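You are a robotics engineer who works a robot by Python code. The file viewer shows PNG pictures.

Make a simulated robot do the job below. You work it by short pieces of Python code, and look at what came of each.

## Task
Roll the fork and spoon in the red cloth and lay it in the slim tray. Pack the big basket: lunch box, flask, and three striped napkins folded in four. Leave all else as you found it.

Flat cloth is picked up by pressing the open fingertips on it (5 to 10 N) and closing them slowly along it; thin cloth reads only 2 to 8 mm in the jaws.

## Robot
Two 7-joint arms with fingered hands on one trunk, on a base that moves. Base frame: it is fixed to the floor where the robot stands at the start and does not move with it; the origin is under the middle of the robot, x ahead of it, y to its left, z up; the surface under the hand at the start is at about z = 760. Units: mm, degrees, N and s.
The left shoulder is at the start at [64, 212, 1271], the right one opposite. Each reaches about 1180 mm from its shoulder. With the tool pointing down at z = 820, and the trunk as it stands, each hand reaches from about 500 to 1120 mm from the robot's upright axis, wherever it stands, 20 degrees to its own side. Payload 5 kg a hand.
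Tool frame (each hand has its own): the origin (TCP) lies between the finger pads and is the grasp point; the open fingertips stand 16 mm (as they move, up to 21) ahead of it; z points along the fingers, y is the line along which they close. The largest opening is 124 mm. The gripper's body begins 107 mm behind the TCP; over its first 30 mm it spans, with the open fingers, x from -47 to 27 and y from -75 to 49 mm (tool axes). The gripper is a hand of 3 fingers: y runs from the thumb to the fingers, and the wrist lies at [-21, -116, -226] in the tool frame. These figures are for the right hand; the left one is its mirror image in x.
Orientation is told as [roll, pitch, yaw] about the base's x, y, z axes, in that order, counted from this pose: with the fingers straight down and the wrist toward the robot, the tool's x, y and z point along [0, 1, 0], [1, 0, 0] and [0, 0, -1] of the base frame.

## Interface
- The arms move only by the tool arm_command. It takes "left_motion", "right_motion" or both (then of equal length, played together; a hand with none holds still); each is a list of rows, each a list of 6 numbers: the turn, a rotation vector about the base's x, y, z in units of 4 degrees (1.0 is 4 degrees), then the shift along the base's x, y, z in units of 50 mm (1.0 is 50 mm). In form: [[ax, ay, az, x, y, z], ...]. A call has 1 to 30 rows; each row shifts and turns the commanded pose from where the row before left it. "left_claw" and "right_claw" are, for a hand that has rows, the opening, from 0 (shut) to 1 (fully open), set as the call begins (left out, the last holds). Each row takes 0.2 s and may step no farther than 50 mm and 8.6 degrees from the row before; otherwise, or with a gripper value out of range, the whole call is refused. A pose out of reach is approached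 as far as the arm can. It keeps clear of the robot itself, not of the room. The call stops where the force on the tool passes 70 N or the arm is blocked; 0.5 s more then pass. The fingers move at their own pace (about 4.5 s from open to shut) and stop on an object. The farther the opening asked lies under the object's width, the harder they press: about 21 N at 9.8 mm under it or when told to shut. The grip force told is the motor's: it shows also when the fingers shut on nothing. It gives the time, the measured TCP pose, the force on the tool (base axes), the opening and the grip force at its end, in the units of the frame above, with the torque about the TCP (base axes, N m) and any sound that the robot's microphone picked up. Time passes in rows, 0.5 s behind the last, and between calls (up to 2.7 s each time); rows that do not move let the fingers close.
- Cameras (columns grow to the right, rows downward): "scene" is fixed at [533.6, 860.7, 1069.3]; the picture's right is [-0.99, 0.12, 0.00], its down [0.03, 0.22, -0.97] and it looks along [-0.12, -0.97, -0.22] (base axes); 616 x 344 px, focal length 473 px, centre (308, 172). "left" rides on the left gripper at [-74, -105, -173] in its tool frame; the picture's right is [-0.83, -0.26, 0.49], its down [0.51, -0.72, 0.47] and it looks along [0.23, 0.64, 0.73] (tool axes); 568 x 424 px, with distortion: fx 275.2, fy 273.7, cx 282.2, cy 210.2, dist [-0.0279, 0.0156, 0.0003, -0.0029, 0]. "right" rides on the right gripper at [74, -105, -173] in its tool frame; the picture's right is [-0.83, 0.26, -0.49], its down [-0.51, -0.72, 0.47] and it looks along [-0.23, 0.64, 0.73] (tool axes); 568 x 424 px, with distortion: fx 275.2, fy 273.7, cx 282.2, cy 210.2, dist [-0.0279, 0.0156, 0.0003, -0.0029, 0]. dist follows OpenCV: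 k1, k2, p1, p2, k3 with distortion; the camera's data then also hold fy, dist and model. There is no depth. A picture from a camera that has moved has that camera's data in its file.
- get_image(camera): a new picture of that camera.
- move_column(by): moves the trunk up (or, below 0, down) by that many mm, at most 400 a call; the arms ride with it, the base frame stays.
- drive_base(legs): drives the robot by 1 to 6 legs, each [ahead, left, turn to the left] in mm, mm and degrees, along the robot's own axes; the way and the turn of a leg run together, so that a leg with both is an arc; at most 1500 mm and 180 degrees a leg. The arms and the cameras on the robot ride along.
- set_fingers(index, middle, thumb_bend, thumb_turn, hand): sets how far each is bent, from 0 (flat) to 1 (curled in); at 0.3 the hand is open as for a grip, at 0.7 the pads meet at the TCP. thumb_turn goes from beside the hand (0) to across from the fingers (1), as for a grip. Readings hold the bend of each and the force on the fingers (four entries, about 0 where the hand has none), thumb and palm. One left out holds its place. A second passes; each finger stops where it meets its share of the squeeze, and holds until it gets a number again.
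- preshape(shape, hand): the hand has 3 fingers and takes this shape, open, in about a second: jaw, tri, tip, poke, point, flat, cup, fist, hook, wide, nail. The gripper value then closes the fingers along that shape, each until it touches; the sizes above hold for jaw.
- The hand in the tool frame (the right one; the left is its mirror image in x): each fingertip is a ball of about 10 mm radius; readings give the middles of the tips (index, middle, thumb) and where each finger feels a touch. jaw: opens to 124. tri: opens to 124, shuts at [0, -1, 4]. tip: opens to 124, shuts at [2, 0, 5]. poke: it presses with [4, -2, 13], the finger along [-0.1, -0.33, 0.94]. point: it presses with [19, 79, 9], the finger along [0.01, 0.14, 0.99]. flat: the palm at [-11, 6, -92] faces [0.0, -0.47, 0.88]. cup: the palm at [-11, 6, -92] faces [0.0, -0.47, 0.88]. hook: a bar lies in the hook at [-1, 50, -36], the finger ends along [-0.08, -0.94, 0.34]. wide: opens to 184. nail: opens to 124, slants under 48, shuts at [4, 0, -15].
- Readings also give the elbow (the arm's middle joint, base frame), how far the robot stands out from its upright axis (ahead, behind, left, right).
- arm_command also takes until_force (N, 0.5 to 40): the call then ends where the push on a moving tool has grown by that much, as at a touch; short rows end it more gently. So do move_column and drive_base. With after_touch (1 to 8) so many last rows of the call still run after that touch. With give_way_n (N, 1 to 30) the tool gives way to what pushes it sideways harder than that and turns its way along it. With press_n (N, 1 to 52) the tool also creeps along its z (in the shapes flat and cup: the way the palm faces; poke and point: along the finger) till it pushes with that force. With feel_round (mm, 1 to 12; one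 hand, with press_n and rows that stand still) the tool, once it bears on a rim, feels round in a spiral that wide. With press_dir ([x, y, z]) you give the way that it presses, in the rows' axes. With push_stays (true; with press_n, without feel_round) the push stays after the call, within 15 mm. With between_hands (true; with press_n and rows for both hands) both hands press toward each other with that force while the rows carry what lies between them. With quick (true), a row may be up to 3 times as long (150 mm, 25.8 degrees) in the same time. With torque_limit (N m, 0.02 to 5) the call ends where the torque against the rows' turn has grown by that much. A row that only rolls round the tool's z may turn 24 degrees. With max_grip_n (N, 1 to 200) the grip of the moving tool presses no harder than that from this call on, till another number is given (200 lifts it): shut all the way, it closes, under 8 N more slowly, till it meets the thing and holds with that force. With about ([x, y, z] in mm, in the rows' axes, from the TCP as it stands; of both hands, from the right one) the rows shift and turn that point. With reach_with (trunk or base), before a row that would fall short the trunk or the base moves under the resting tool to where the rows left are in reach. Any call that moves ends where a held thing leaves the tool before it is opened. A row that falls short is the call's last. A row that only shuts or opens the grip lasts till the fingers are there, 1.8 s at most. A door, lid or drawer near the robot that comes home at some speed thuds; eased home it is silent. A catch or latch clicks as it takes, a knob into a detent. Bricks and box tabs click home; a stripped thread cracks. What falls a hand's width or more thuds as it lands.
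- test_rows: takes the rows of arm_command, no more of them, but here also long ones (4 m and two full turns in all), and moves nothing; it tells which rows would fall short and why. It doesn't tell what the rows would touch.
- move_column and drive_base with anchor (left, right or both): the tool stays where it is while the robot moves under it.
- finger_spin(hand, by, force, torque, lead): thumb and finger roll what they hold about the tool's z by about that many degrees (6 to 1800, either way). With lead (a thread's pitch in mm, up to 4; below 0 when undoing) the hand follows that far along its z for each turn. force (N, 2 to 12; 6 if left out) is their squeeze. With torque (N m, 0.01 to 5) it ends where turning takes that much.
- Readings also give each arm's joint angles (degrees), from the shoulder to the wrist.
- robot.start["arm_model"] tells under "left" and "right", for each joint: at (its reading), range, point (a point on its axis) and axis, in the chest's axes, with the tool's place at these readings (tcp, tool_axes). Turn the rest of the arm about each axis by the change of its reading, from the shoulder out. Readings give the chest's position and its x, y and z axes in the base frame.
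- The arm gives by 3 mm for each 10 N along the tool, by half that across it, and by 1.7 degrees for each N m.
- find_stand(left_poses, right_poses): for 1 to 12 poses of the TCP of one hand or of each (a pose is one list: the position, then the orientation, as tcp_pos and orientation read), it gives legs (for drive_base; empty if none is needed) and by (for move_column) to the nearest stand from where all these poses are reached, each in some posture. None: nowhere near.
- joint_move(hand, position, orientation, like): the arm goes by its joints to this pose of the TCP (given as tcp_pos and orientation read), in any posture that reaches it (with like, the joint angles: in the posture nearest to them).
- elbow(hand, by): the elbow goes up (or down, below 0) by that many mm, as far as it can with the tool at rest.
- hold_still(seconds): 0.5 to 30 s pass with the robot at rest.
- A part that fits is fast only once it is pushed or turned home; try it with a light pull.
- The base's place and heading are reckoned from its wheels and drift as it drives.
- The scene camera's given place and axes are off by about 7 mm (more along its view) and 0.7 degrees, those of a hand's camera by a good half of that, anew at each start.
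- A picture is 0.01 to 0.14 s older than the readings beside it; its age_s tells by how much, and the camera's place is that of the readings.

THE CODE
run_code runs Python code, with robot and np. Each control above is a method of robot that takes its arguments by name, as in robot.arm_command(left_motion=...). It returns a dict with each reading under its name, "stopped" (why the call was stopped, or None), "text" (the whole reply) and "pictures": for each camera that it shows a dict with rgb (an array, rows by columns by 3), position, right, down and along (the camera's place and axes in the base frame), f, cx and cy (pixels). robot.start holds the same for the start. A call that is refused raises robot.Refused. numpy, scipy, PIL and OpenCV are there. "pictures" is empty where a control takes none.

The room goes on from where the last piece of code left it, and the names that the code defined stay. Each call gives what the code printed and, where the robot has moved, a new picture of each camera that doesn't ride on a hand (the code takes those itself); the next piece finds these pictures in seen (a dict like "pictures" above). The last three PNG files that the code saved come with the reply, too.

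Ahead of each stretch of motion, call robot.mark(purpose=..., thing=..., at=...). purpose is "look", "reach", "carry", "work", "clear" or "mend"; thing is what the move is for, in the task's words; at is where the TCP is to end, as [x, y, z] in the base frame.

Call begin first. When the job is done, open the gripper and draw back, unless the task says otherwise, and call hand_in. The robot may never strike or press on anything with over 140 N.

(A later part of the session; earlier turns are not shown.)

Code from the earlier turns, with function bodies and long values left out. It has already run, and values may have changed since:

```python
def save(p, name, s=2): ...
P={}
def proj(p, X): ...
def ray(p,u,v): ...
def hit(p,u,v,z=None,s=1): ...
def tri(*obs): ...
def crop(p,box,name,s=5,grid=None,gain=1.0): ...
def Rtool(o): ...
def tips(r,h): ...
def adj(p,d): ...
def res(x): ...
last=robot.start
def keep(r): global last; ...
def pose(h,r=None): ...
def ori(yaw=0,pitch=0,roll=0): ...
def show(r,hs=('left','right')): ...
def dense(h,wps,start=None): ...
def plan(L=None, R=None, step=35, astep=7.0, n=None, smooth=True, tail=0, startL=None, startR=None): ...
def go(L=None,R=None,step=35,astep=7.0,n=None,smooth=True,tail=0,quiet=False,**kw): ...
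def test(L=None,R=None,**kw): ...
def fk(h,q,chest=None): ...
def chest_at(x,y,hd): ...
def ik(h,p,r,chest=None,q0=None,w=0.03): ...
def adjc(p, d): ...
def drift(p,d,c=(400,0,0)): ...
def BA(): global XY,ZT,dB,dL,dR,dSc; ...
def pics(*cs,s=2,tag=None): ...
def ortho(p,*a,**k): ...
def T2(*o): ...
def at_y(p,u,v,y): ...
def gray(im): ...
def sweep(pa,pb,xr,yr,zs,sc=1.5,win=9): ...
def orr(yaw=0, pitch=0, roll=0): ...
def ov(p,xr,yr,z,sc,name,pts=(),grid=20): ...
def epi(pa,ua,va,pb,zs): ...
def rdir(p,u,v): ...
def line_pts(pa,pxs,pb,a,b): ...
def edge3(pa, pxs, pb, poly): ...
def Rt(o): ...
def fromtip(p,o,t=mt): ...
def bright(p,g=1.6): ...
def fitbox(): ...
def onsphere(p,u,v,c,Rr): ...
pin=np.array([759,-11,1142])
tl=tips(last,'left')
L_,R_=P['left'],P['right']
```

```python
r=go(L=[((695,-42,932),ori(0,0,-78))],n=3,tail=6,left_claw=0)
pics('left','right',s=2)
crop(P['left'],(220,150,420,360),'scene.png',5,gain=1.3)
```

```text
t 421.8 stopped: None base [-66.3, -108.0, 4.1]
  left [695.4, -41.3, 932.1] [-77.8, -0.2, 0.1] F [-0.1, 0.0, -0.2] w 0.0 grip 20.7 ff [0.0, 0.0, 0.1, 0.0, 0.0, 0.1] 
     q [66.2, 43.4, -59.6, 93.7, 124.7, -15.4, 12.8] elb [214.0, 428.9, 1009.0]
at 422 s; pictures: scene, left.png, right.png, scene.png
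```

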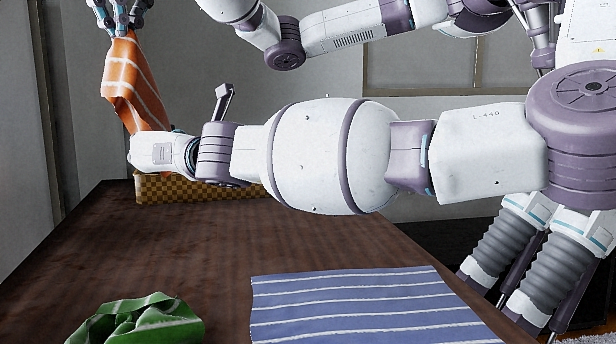

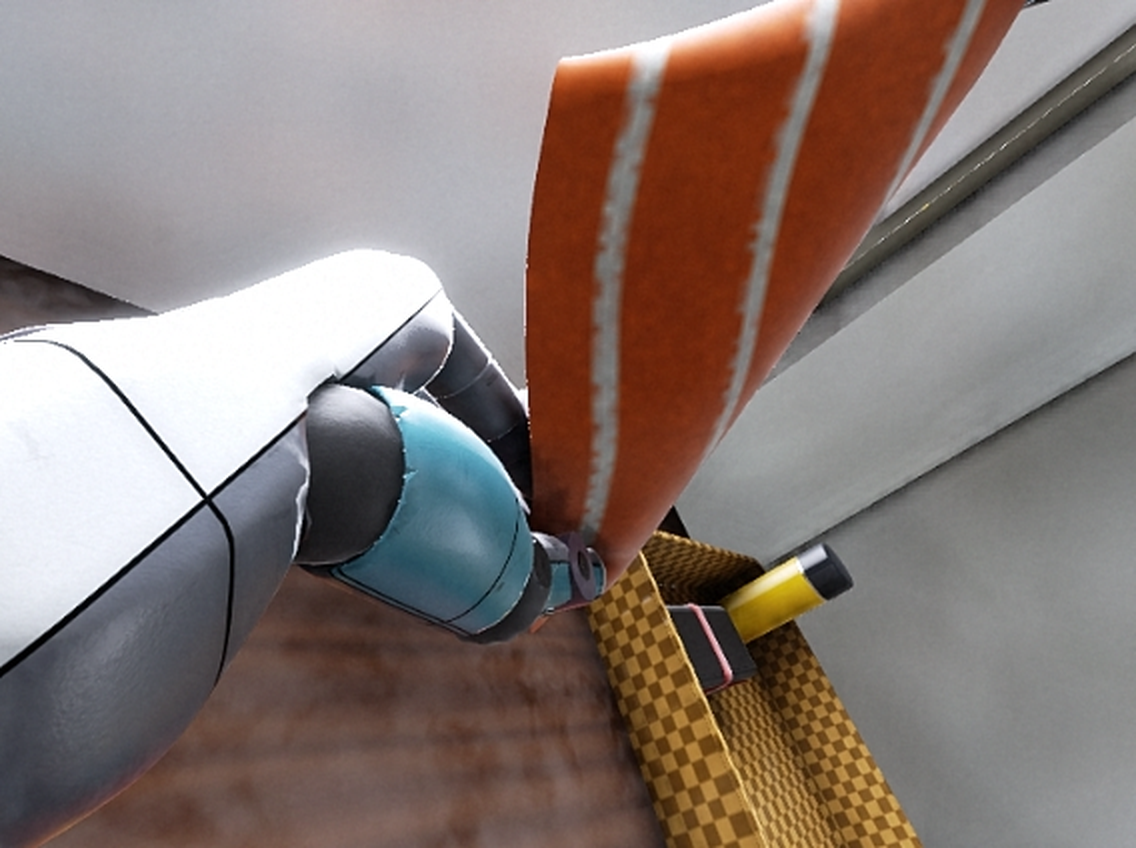

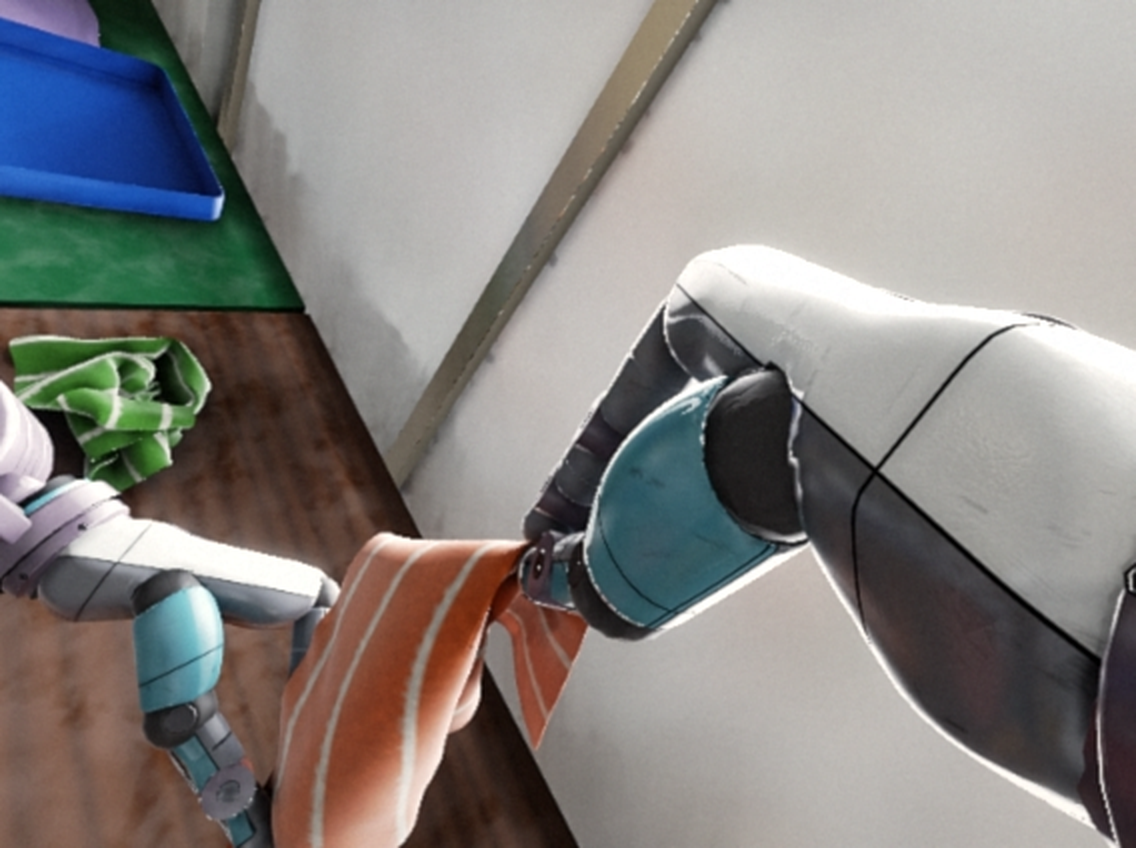

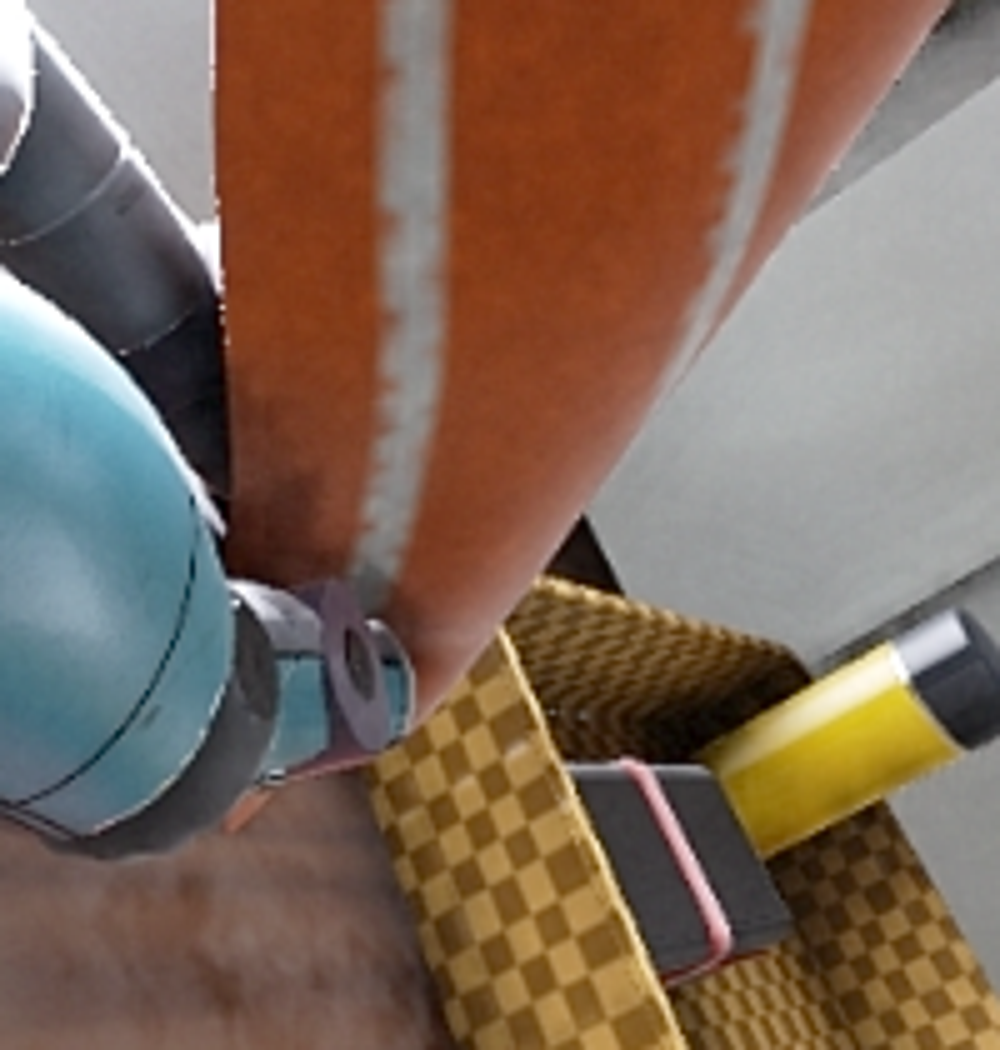

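```python
Lw=[((698,55,965),ori(0,0,-62)),((706,125,1055),ori(0,-6,-35)),((718,135,1160),ori(0,-12,-8))]
Rw=[((752,-70,1115),ori(32,-10)),((740,-85,1050),ori(18,-6,12)),((730,-35,1000),ori(8,0,35))]
for a,b in zip(Lw,Rw): print(np.linalg.norm(np.array(a[0])-b[0]))
t=test(Lw,Rw)
if t['text'].startswith('every'):
    robot.mark(purpose='mend',thing='orange striped napkin: hang it from the corner',at=[718,135,1160])
    r=go(L=Lw,R=Rw,step=22)
    pics('left','right',s=2)
```

```text
202.58578429889891
212.79332696304178
233.76056125873757
10 rows: every row is in reach
left fingertips at the last pose, as now bent (base frame): [[722.0, 130.0, 1157.0], [721.0, 149.0, 1154.0], [707.0, 137.0, 1154.0]]
right fingertips at the last pose, as now bent (base frame): [[729.0, -29.0, 1000.0], [731.0, -45.0, 987.0], [714.0, -36.0, 995.0]]
t 428.5 stopped: None base [-66.3, -108.1, 4.1]
  left [717.7, 134.5, 1159.7] [-8.3, -11.7, 0.3] F [0.0, -0.6, -0.6] w 0.0 grip 21.1 ff [0.0, 0.1, 0.0, 0.0, 0.0, 0.0] 
     q [122.4, 55.6, -90.2, 109.1, 60.8, -58.8, 60.7] elb [246.9, 499.0, 1313.2]
  right [729.9, -35.4, 999.5] [35.0, -0.1, 8.1] F [1.0, 0.5, 0.3] w 0.0 grip 20.8 ff [0.0, 0.0, 0.0, 0.0, 0.1, 0.0] 
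     q [74.5, 30.7, -46.2, 100.3, 50.6, -64.2, 58.1] elb [368.2, -513.9, 1017.9]
at 429 s; pictures: scene, left.png, right.png
```

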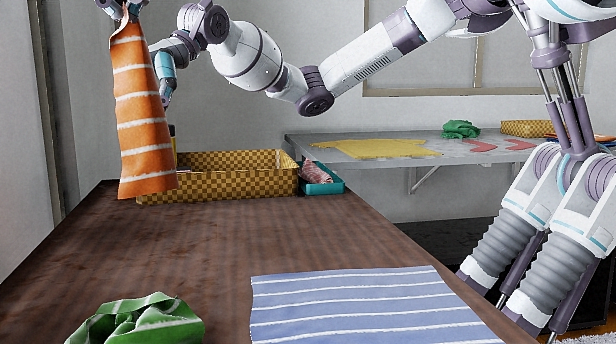

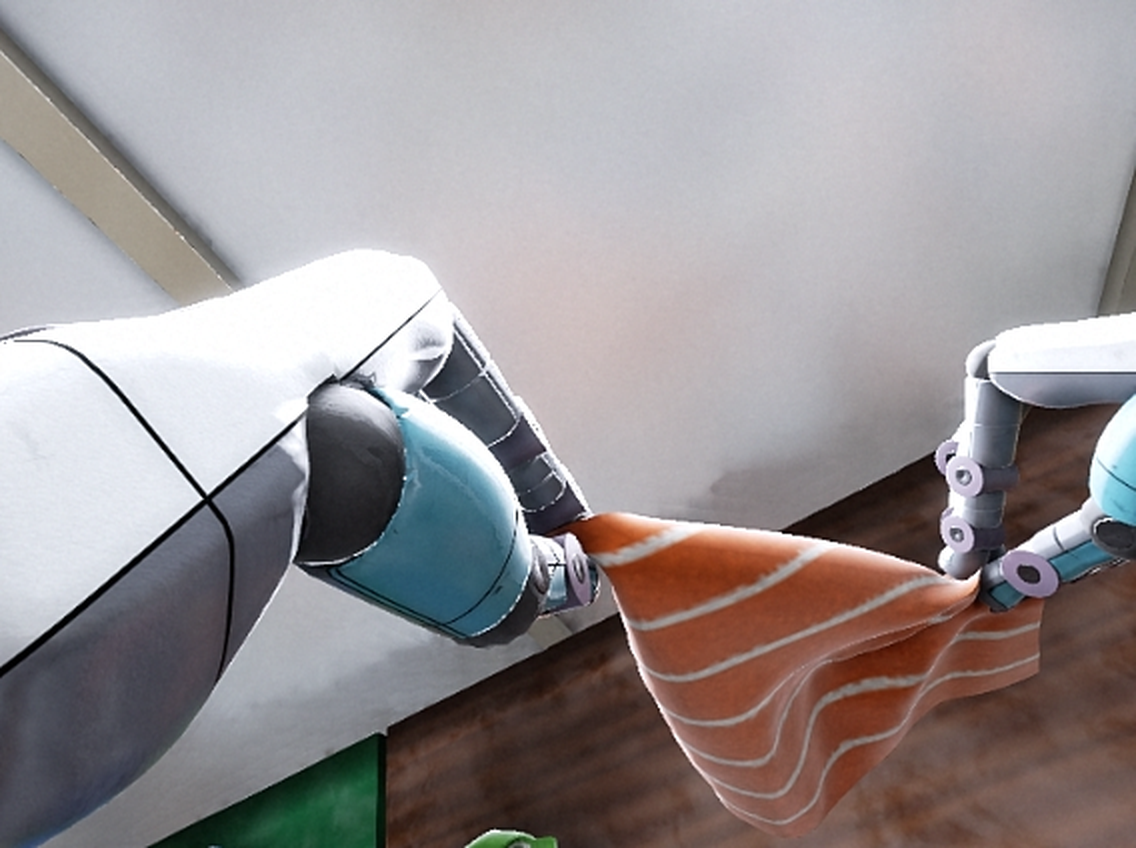

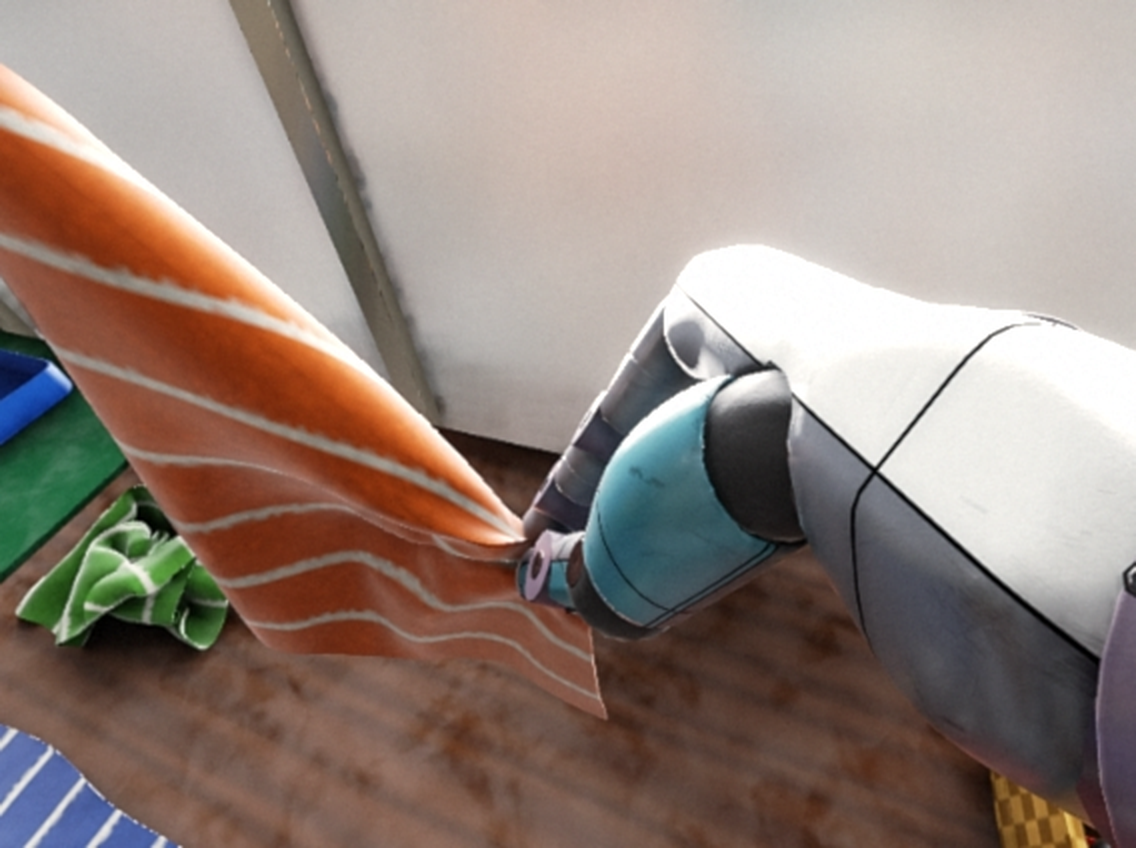

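```python
r=go(R=[((726,25,955),ori(5,0,48))],step=22,quiet=True)
r=go(R=[((726,25,957),ori(5,0,48)),((722,-10,965),ori(3,0,52)),((712,-75,925),ori(0,0,70))],step=[0.7,12,22],right_claw=0.45,tail=4)
pics('left','right','scene',s=2)
crop(P['scene'],(60,0,230,260),'scene.png',4,gain=1.4)
```

```text
t 435.9 stopped: None base [-66.3, -108.0, 4.1]
  right [711.9, -75.2, 925.3] [70.1, 0.1, 0.0] F [0.6, 0.4, -0.2] w 54.1 grip 0.1 ff [0.1, 0.0, 0.0, 0.0, 0.1, 0.1] 
     q [52.3, 34.9, -36.9, 98.7, 67.3, -28.5, 54.1] elb [244.0, -558.0, 927.9]
at 437 s; pictures: scene, left.png, right.png, scene.png
```

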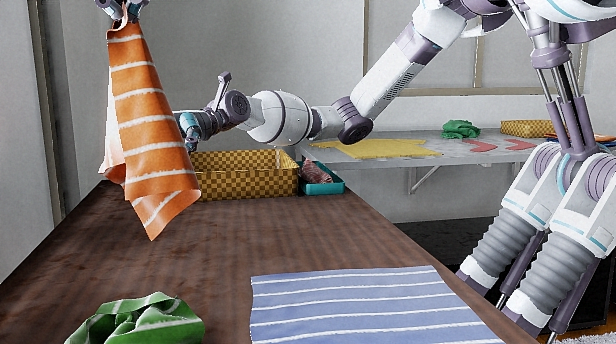

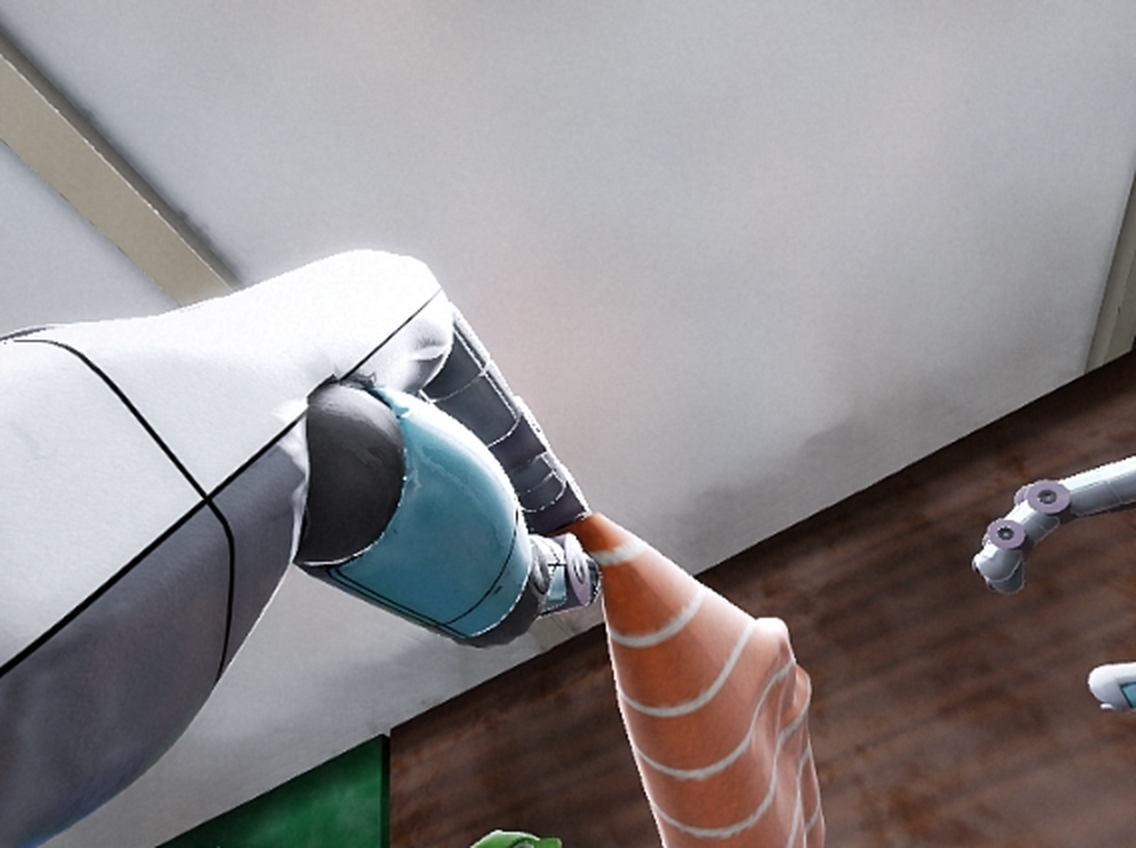

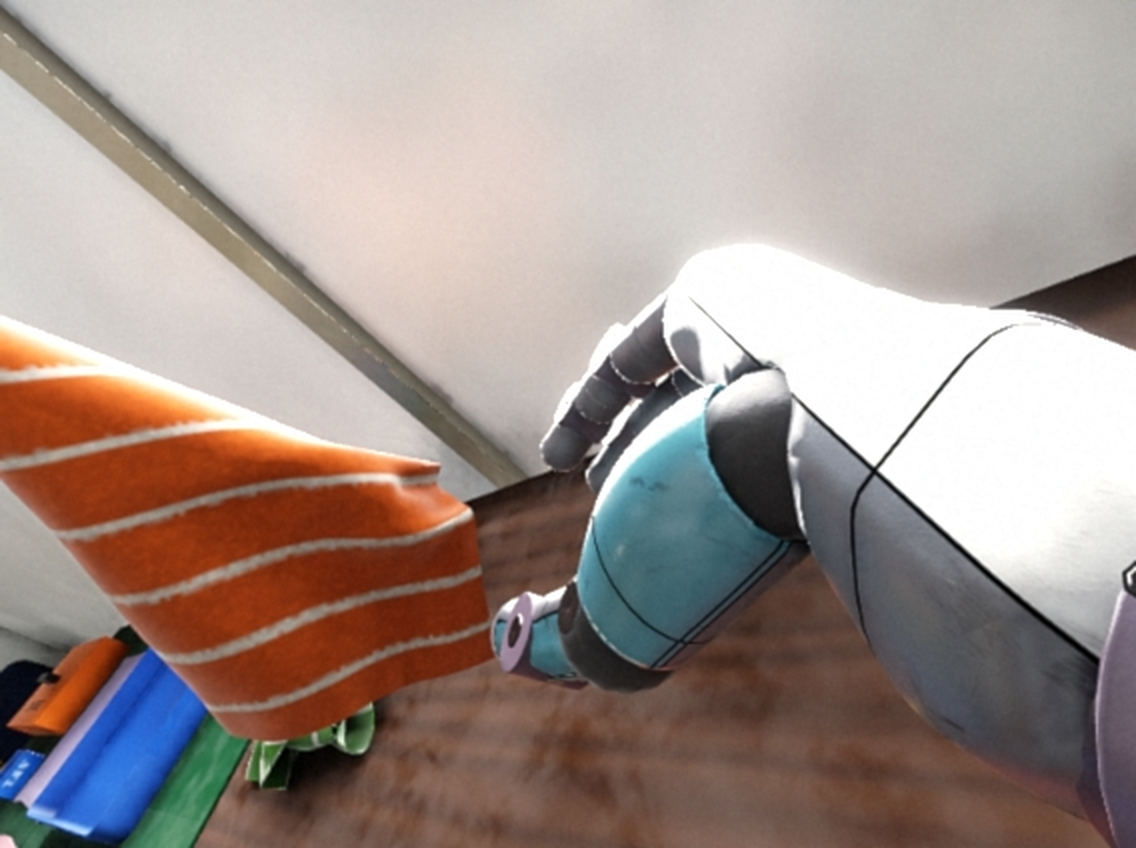

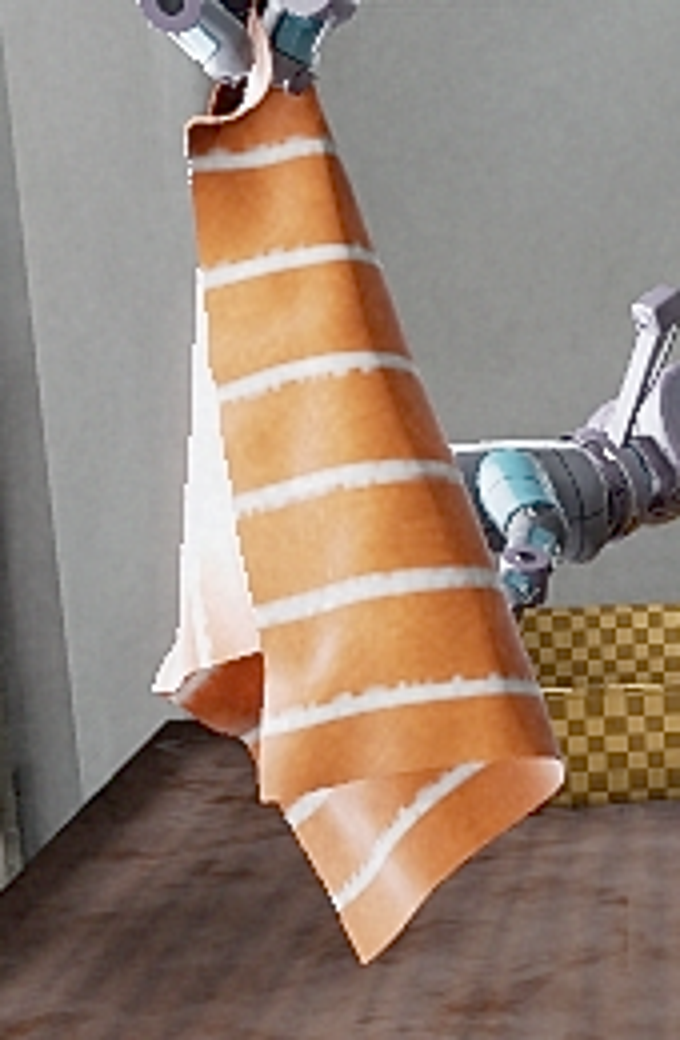

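```python
Lw=[((715,125,1180),ori(-85,-5,30))]
Rw=[((735,-65,930),ori(0,0,70))]
t=test(Lw,Rw)
if t['text'].startswith('every'):
    robot.mark(purpose='mend',thing='orange striped napkin: present the second corner',at=[715,125,1180])
    r=go(L=Lw,R=Rw,astep=6,tail=4,right_claw=0.33)
    pics('left','right','scene',s=2)
    crop(P['scene'],(60,0,230,260),'scene.png',4,gain=1.4)
```

```text
11 rows: every row is in reach
left fingertips at the last pose, as now bent (base frame): [[715.0, 122.0, 1174.0], [732.0, 125.0, 1184.0], [719.0, 138.0, 1177.0]]
right fingertips at the last pose, as now bent (base frame): [[773.0, -57.0, 936.0], [772.0, -65.0, 913.0], [696.0, -61.0, 928.0]]
t 443.5 stopped: None base [-66.3, -108.0, 4.1]
  left [715.5, 125.0, 1179.8] [29.9, -4.8, -85.2] F [0.2, 0.3, -0.7] w 0.0 grip 20.4 ff [0.1, 0.0, 0.0, 0.0, 0.0, 0.0] 
     q [118.6, 55.1, -83.5, 98.2, 108.4, -51.2, -58.9] elb [251.0, 497.0, 1298.9]
  right [734.9, -64.3, 929.7] [70.0, 0.1, 0.0] F [0.2, 0.7, -0.4] w 41.9 grip 0.0 ff [0.1, 0.1, 0.0, 0.1, 0.0, 0.0] 
     q [54.9, 32.8, -37.7, 95.3, 68.4, -29.2, 52.6] elb [263.1, -540.9, 931.0]
at 445 s; pictures: scene, left.png, right.png, scene.png
```

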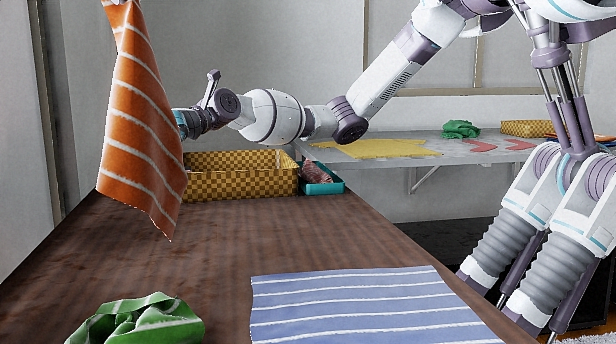

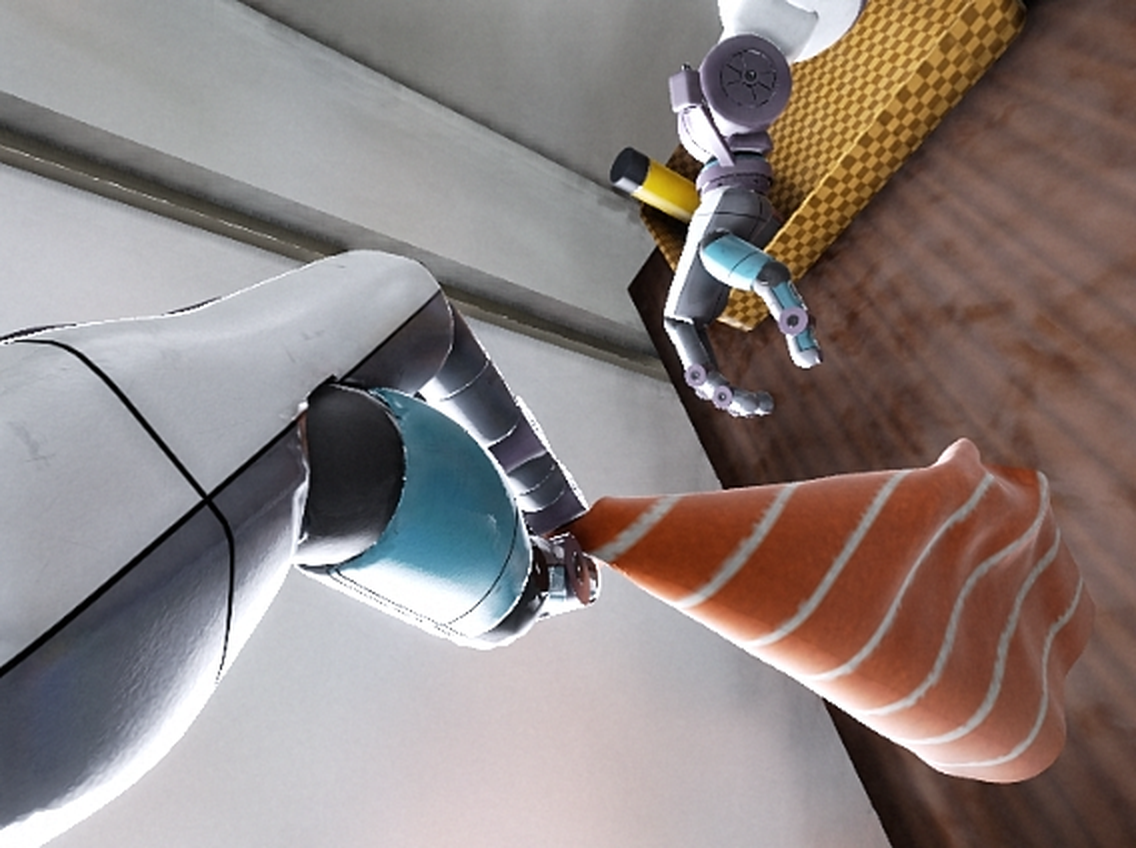

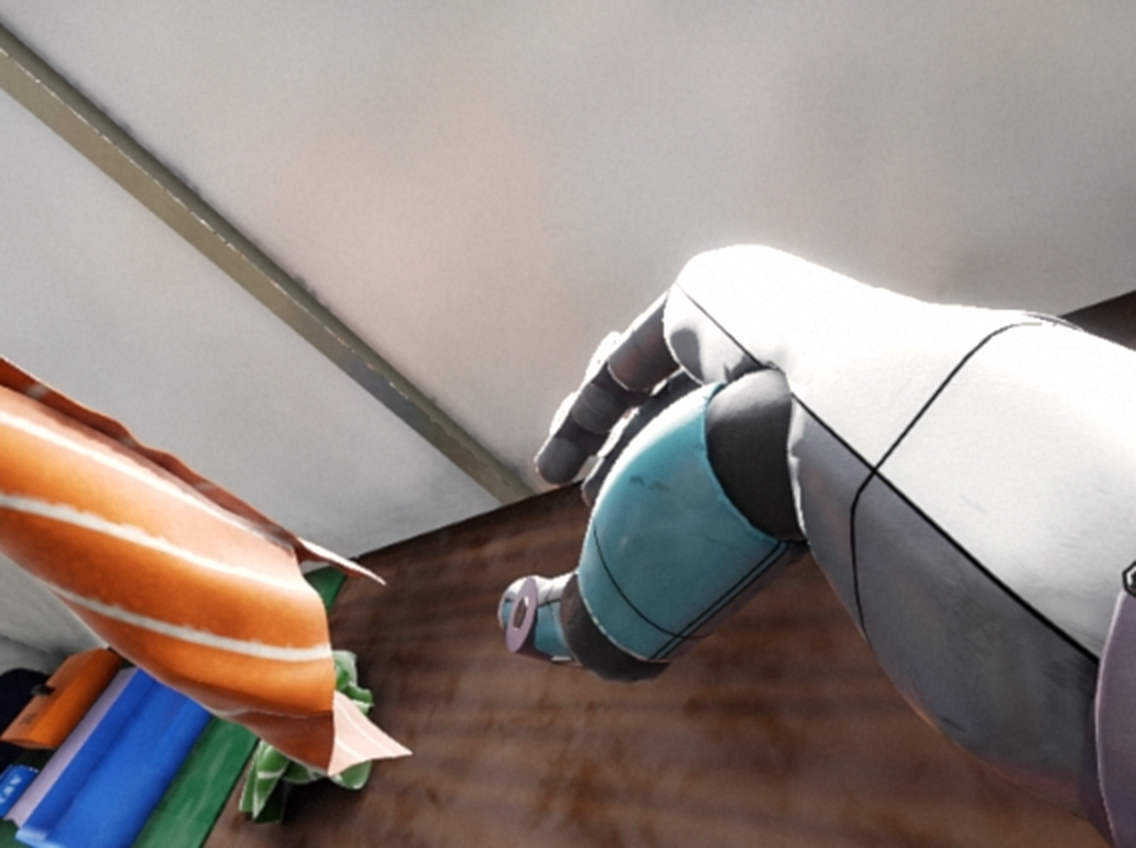

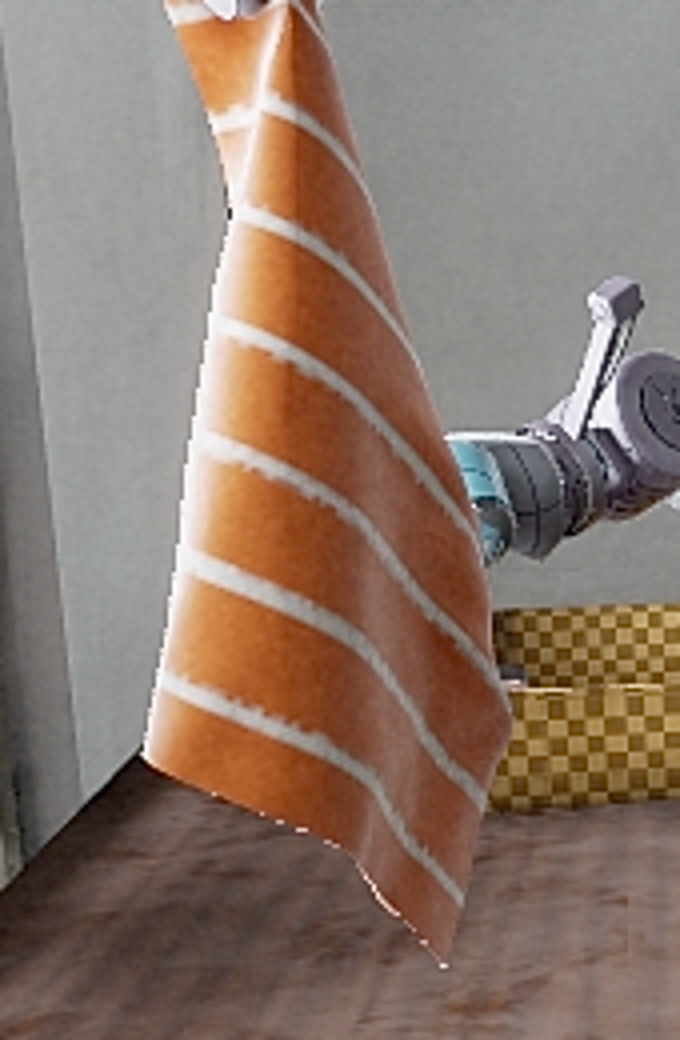

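```python
R1=P['right']
for z in (890,905,920,935): print(hit(R1,385,583,z,2).round(),hit(R1,297,558,z,2).round())
print('B',T2((R1,412,754),(P['scene'],2*(60+446/4),2*(967/4))))
crop(R1,(60,200,220,400),'a.png',5,gain=1.3)
robot.mark(purpose='mend',thing='orange striped napkin: take the second corner',at=[735,70,930])
r=go(R=[((722,-5,935),ori(-10,0,76))],step=20)
pics('right','left',s=2)
```

```text
[753. 136. 890.] [797. 324. 890.]
[742. 105. 905.] [781. 276. 905.]
[731.  74. 920.] [766. 228. 920.]
[719.  43. 935.] [751. 180. 935.]
B (array([674. , 141.8, 814.4]), array([0.6, 0.6]))
t 445.9 stopped: None base [-66.3, -108.0, 4.1]
  right [721.3, -5.2, 935.6] [75.8, -0.1, -9.9] F [1.2, -0.2, -0.3] w 41.9 grip 0.1 ff [0.0, 0.0, 0.0, 0.0, 0.1, 0.0] 
     q [45.5, 19.6, -28.9, 100.3, 39.0, -30.5, 70.9] elb [214.9, -447.9, 858.0]
at 446 s; pictures: scene, a.png, right.png, left.png
```

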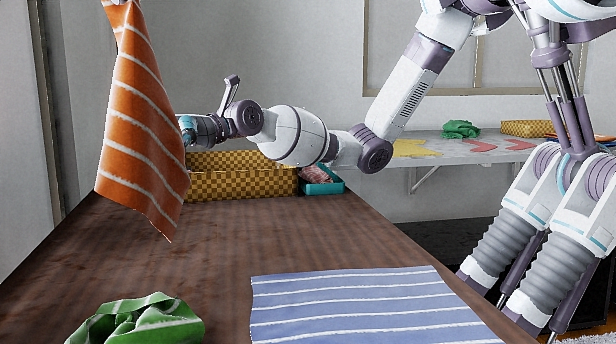

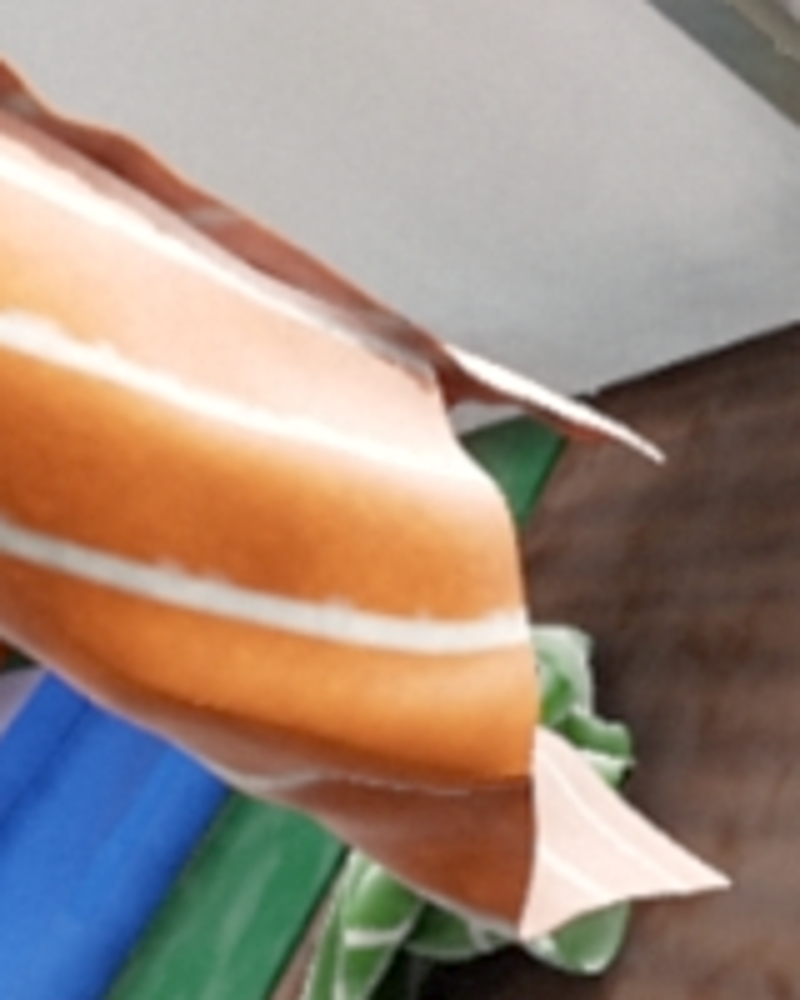

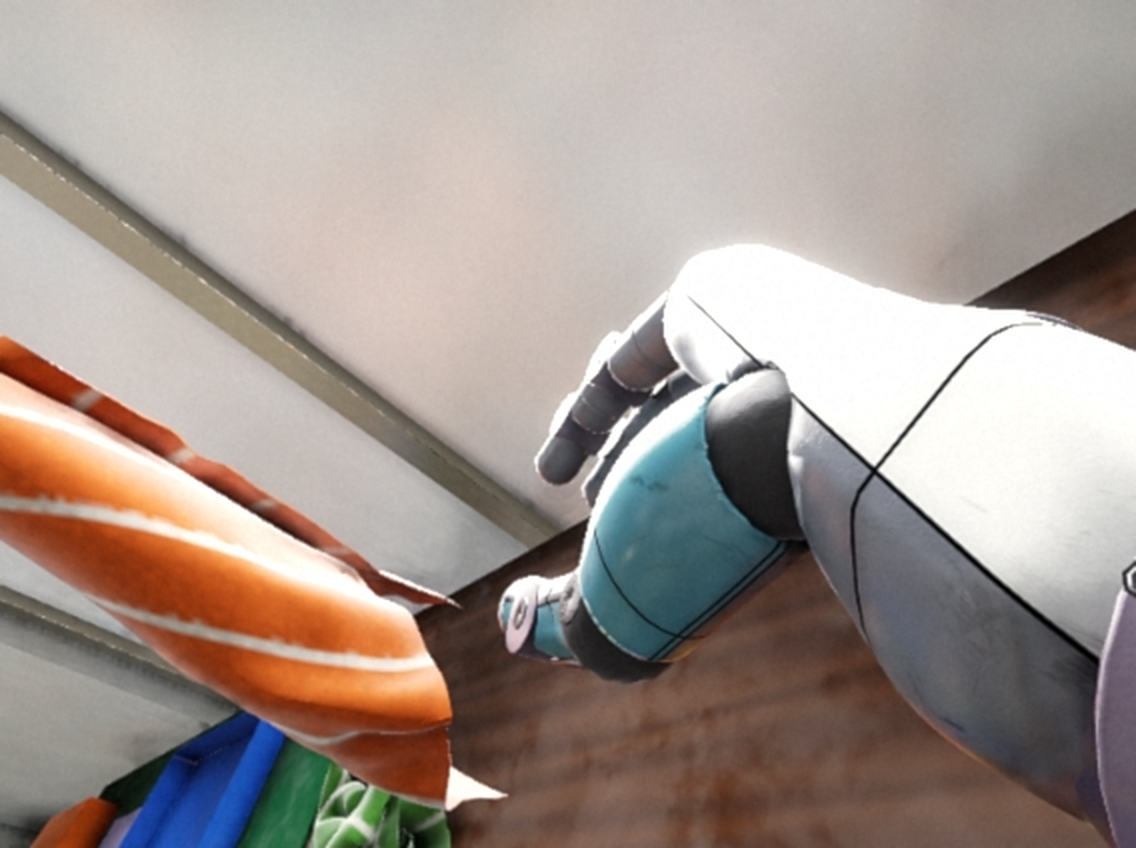

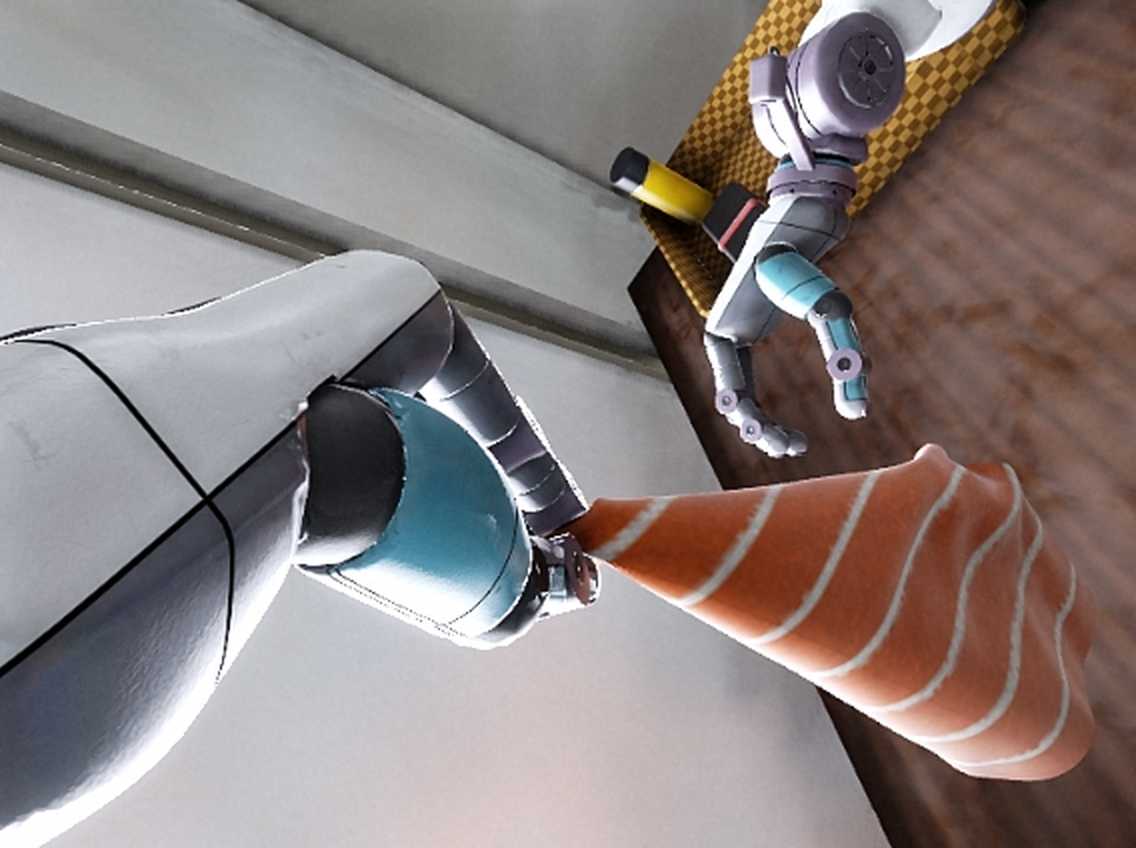

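```python
R2=P['right']
print('A',T2((R1,385,583),(R2,461,606)),'B',T2((R1,412,754),(R2,508,797)))
r=keep(robot.elbow(hand='right',by=160)); show(r,['right'])
pics('right','left','scene',s=2)
crop(P['right'],(100,220,300,420),'scene.png',5,gain=1.2)
```

```text
A (array([748.7, 124.5, 895. ]), array([0.6, 0.6])) B (array([674.1, 140.5, 817.3]), array([2.1, 2.1]))
t 451.3 stopped: None base [-66.3, -108.0, 4.1]
  right [722.0, -4.6, 935.0] [76.0, -0.2, -10.0] F [0.6, 0.5, 0.2] w 41.9 grip 0.0 ff [0.1, 0.0, 0.1, 0.1, 0.0, 0.1] 
     q [71.8, 39.4, -70.6, 100.2, -9.9, -19.7, 150.7] elb [327.0, -573.0, 1016.0]
at 452 s; pictures: scene, right.png, left.png, scene.png
```

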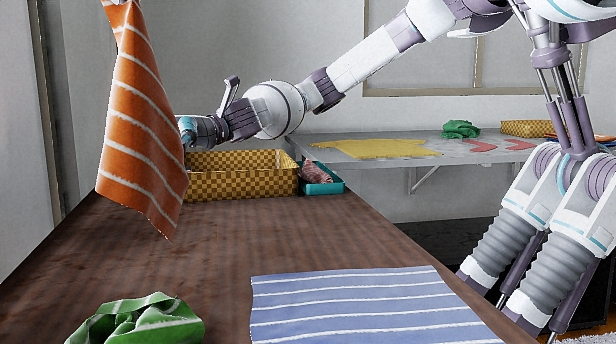

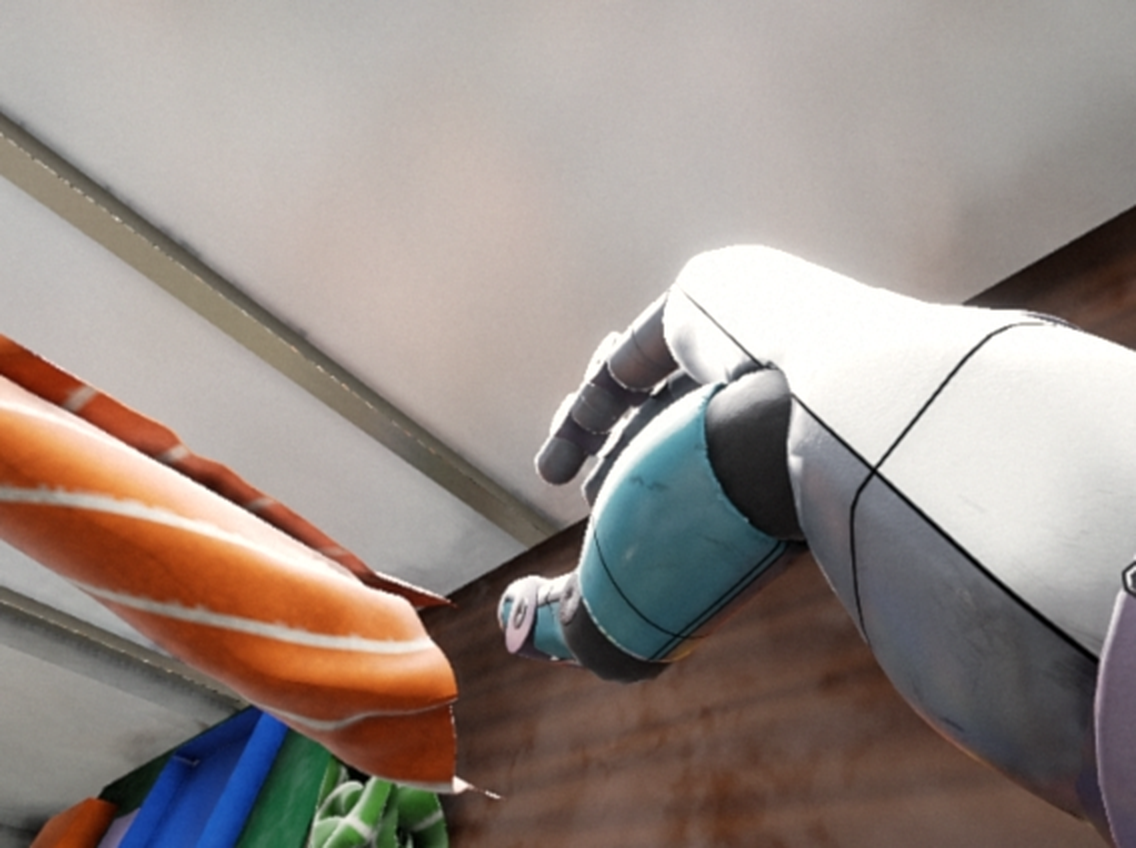

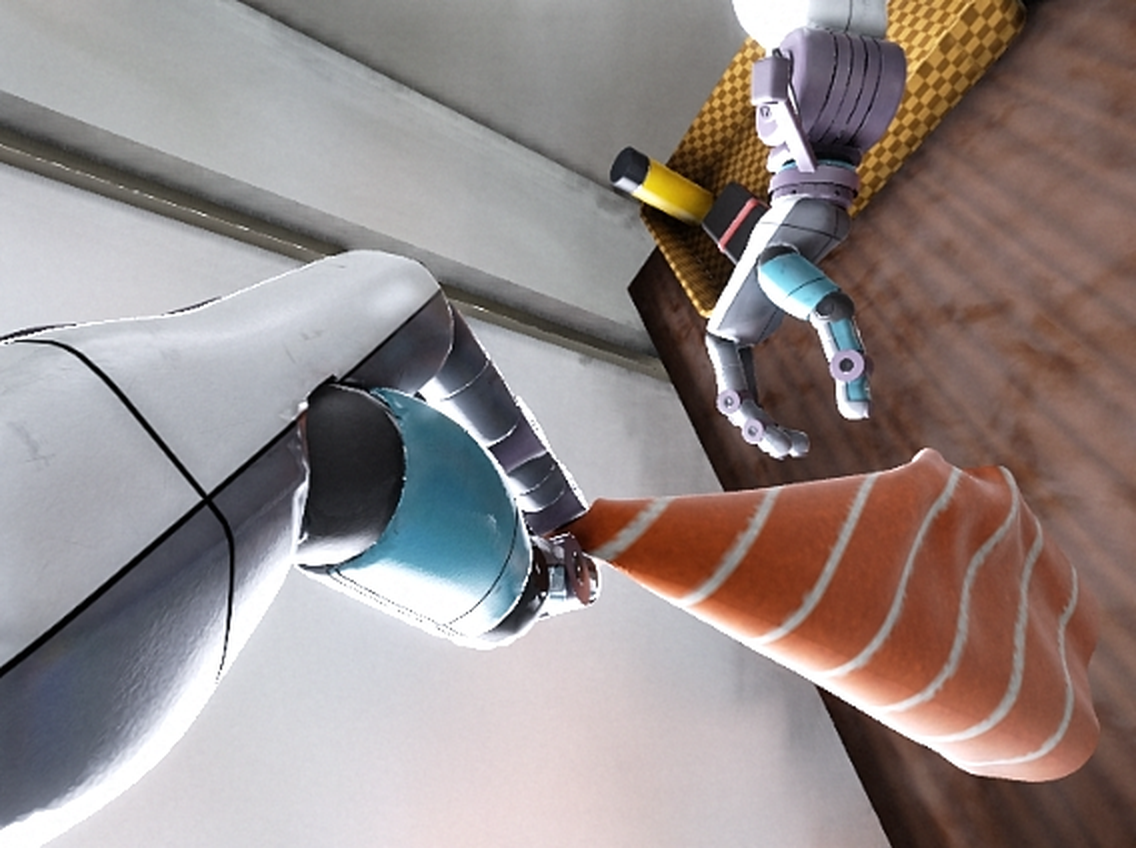

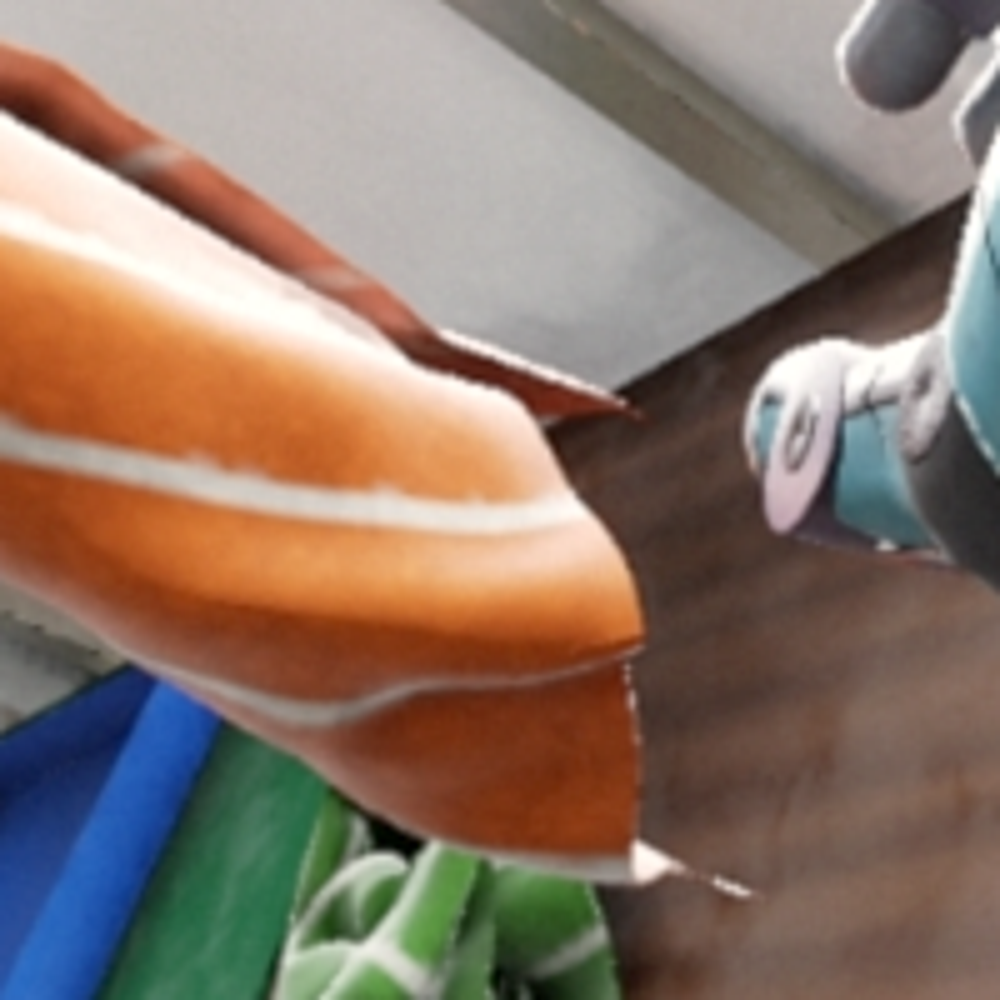

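```python
R3=P['right']; L3=P['left']
crop(R2,(100,220,300,420),'a.png',5,gain=0.8)
crop(R3,(100,220,300,420),'b.png',5,gain=0.8)
crop(R1,(60,200,260,400),'c.png',5,gain=0.8)
print('C',T2((R1,295,551),(R2,357,577)))
print('s6',T2((R1,305,590),(R2,408,612)))
print('s5',T2((R1,331,652),(R2,435,660)))
print('crease',T2((R1,333,711),(R2,451,720)),T2((R3,457,697),(L3,925,448)))
print('kink',T2((R1,297,538),(R2,381,570)))
```

```text
C (array([743.1, 145.7, 949.8]), array([0.7, 0.7]))
s6 (array([706.7,  79.3, 949.7]), array([4.7, 4.7]))
s5 (array([687. ,  67.1, 931.5]), array([0.1, 0.1]))
crease (array([664.4,  55.2, 923. ]), array([0.4, 0.4])) (array([674.1,  55.5, 923.2]), array([0.5, 0.5]))
kink (array([738.9, 117.3, 955.6]), array([5.4, 5.4]))
at 452 s; pictures: a.png, b.png, c.png
```

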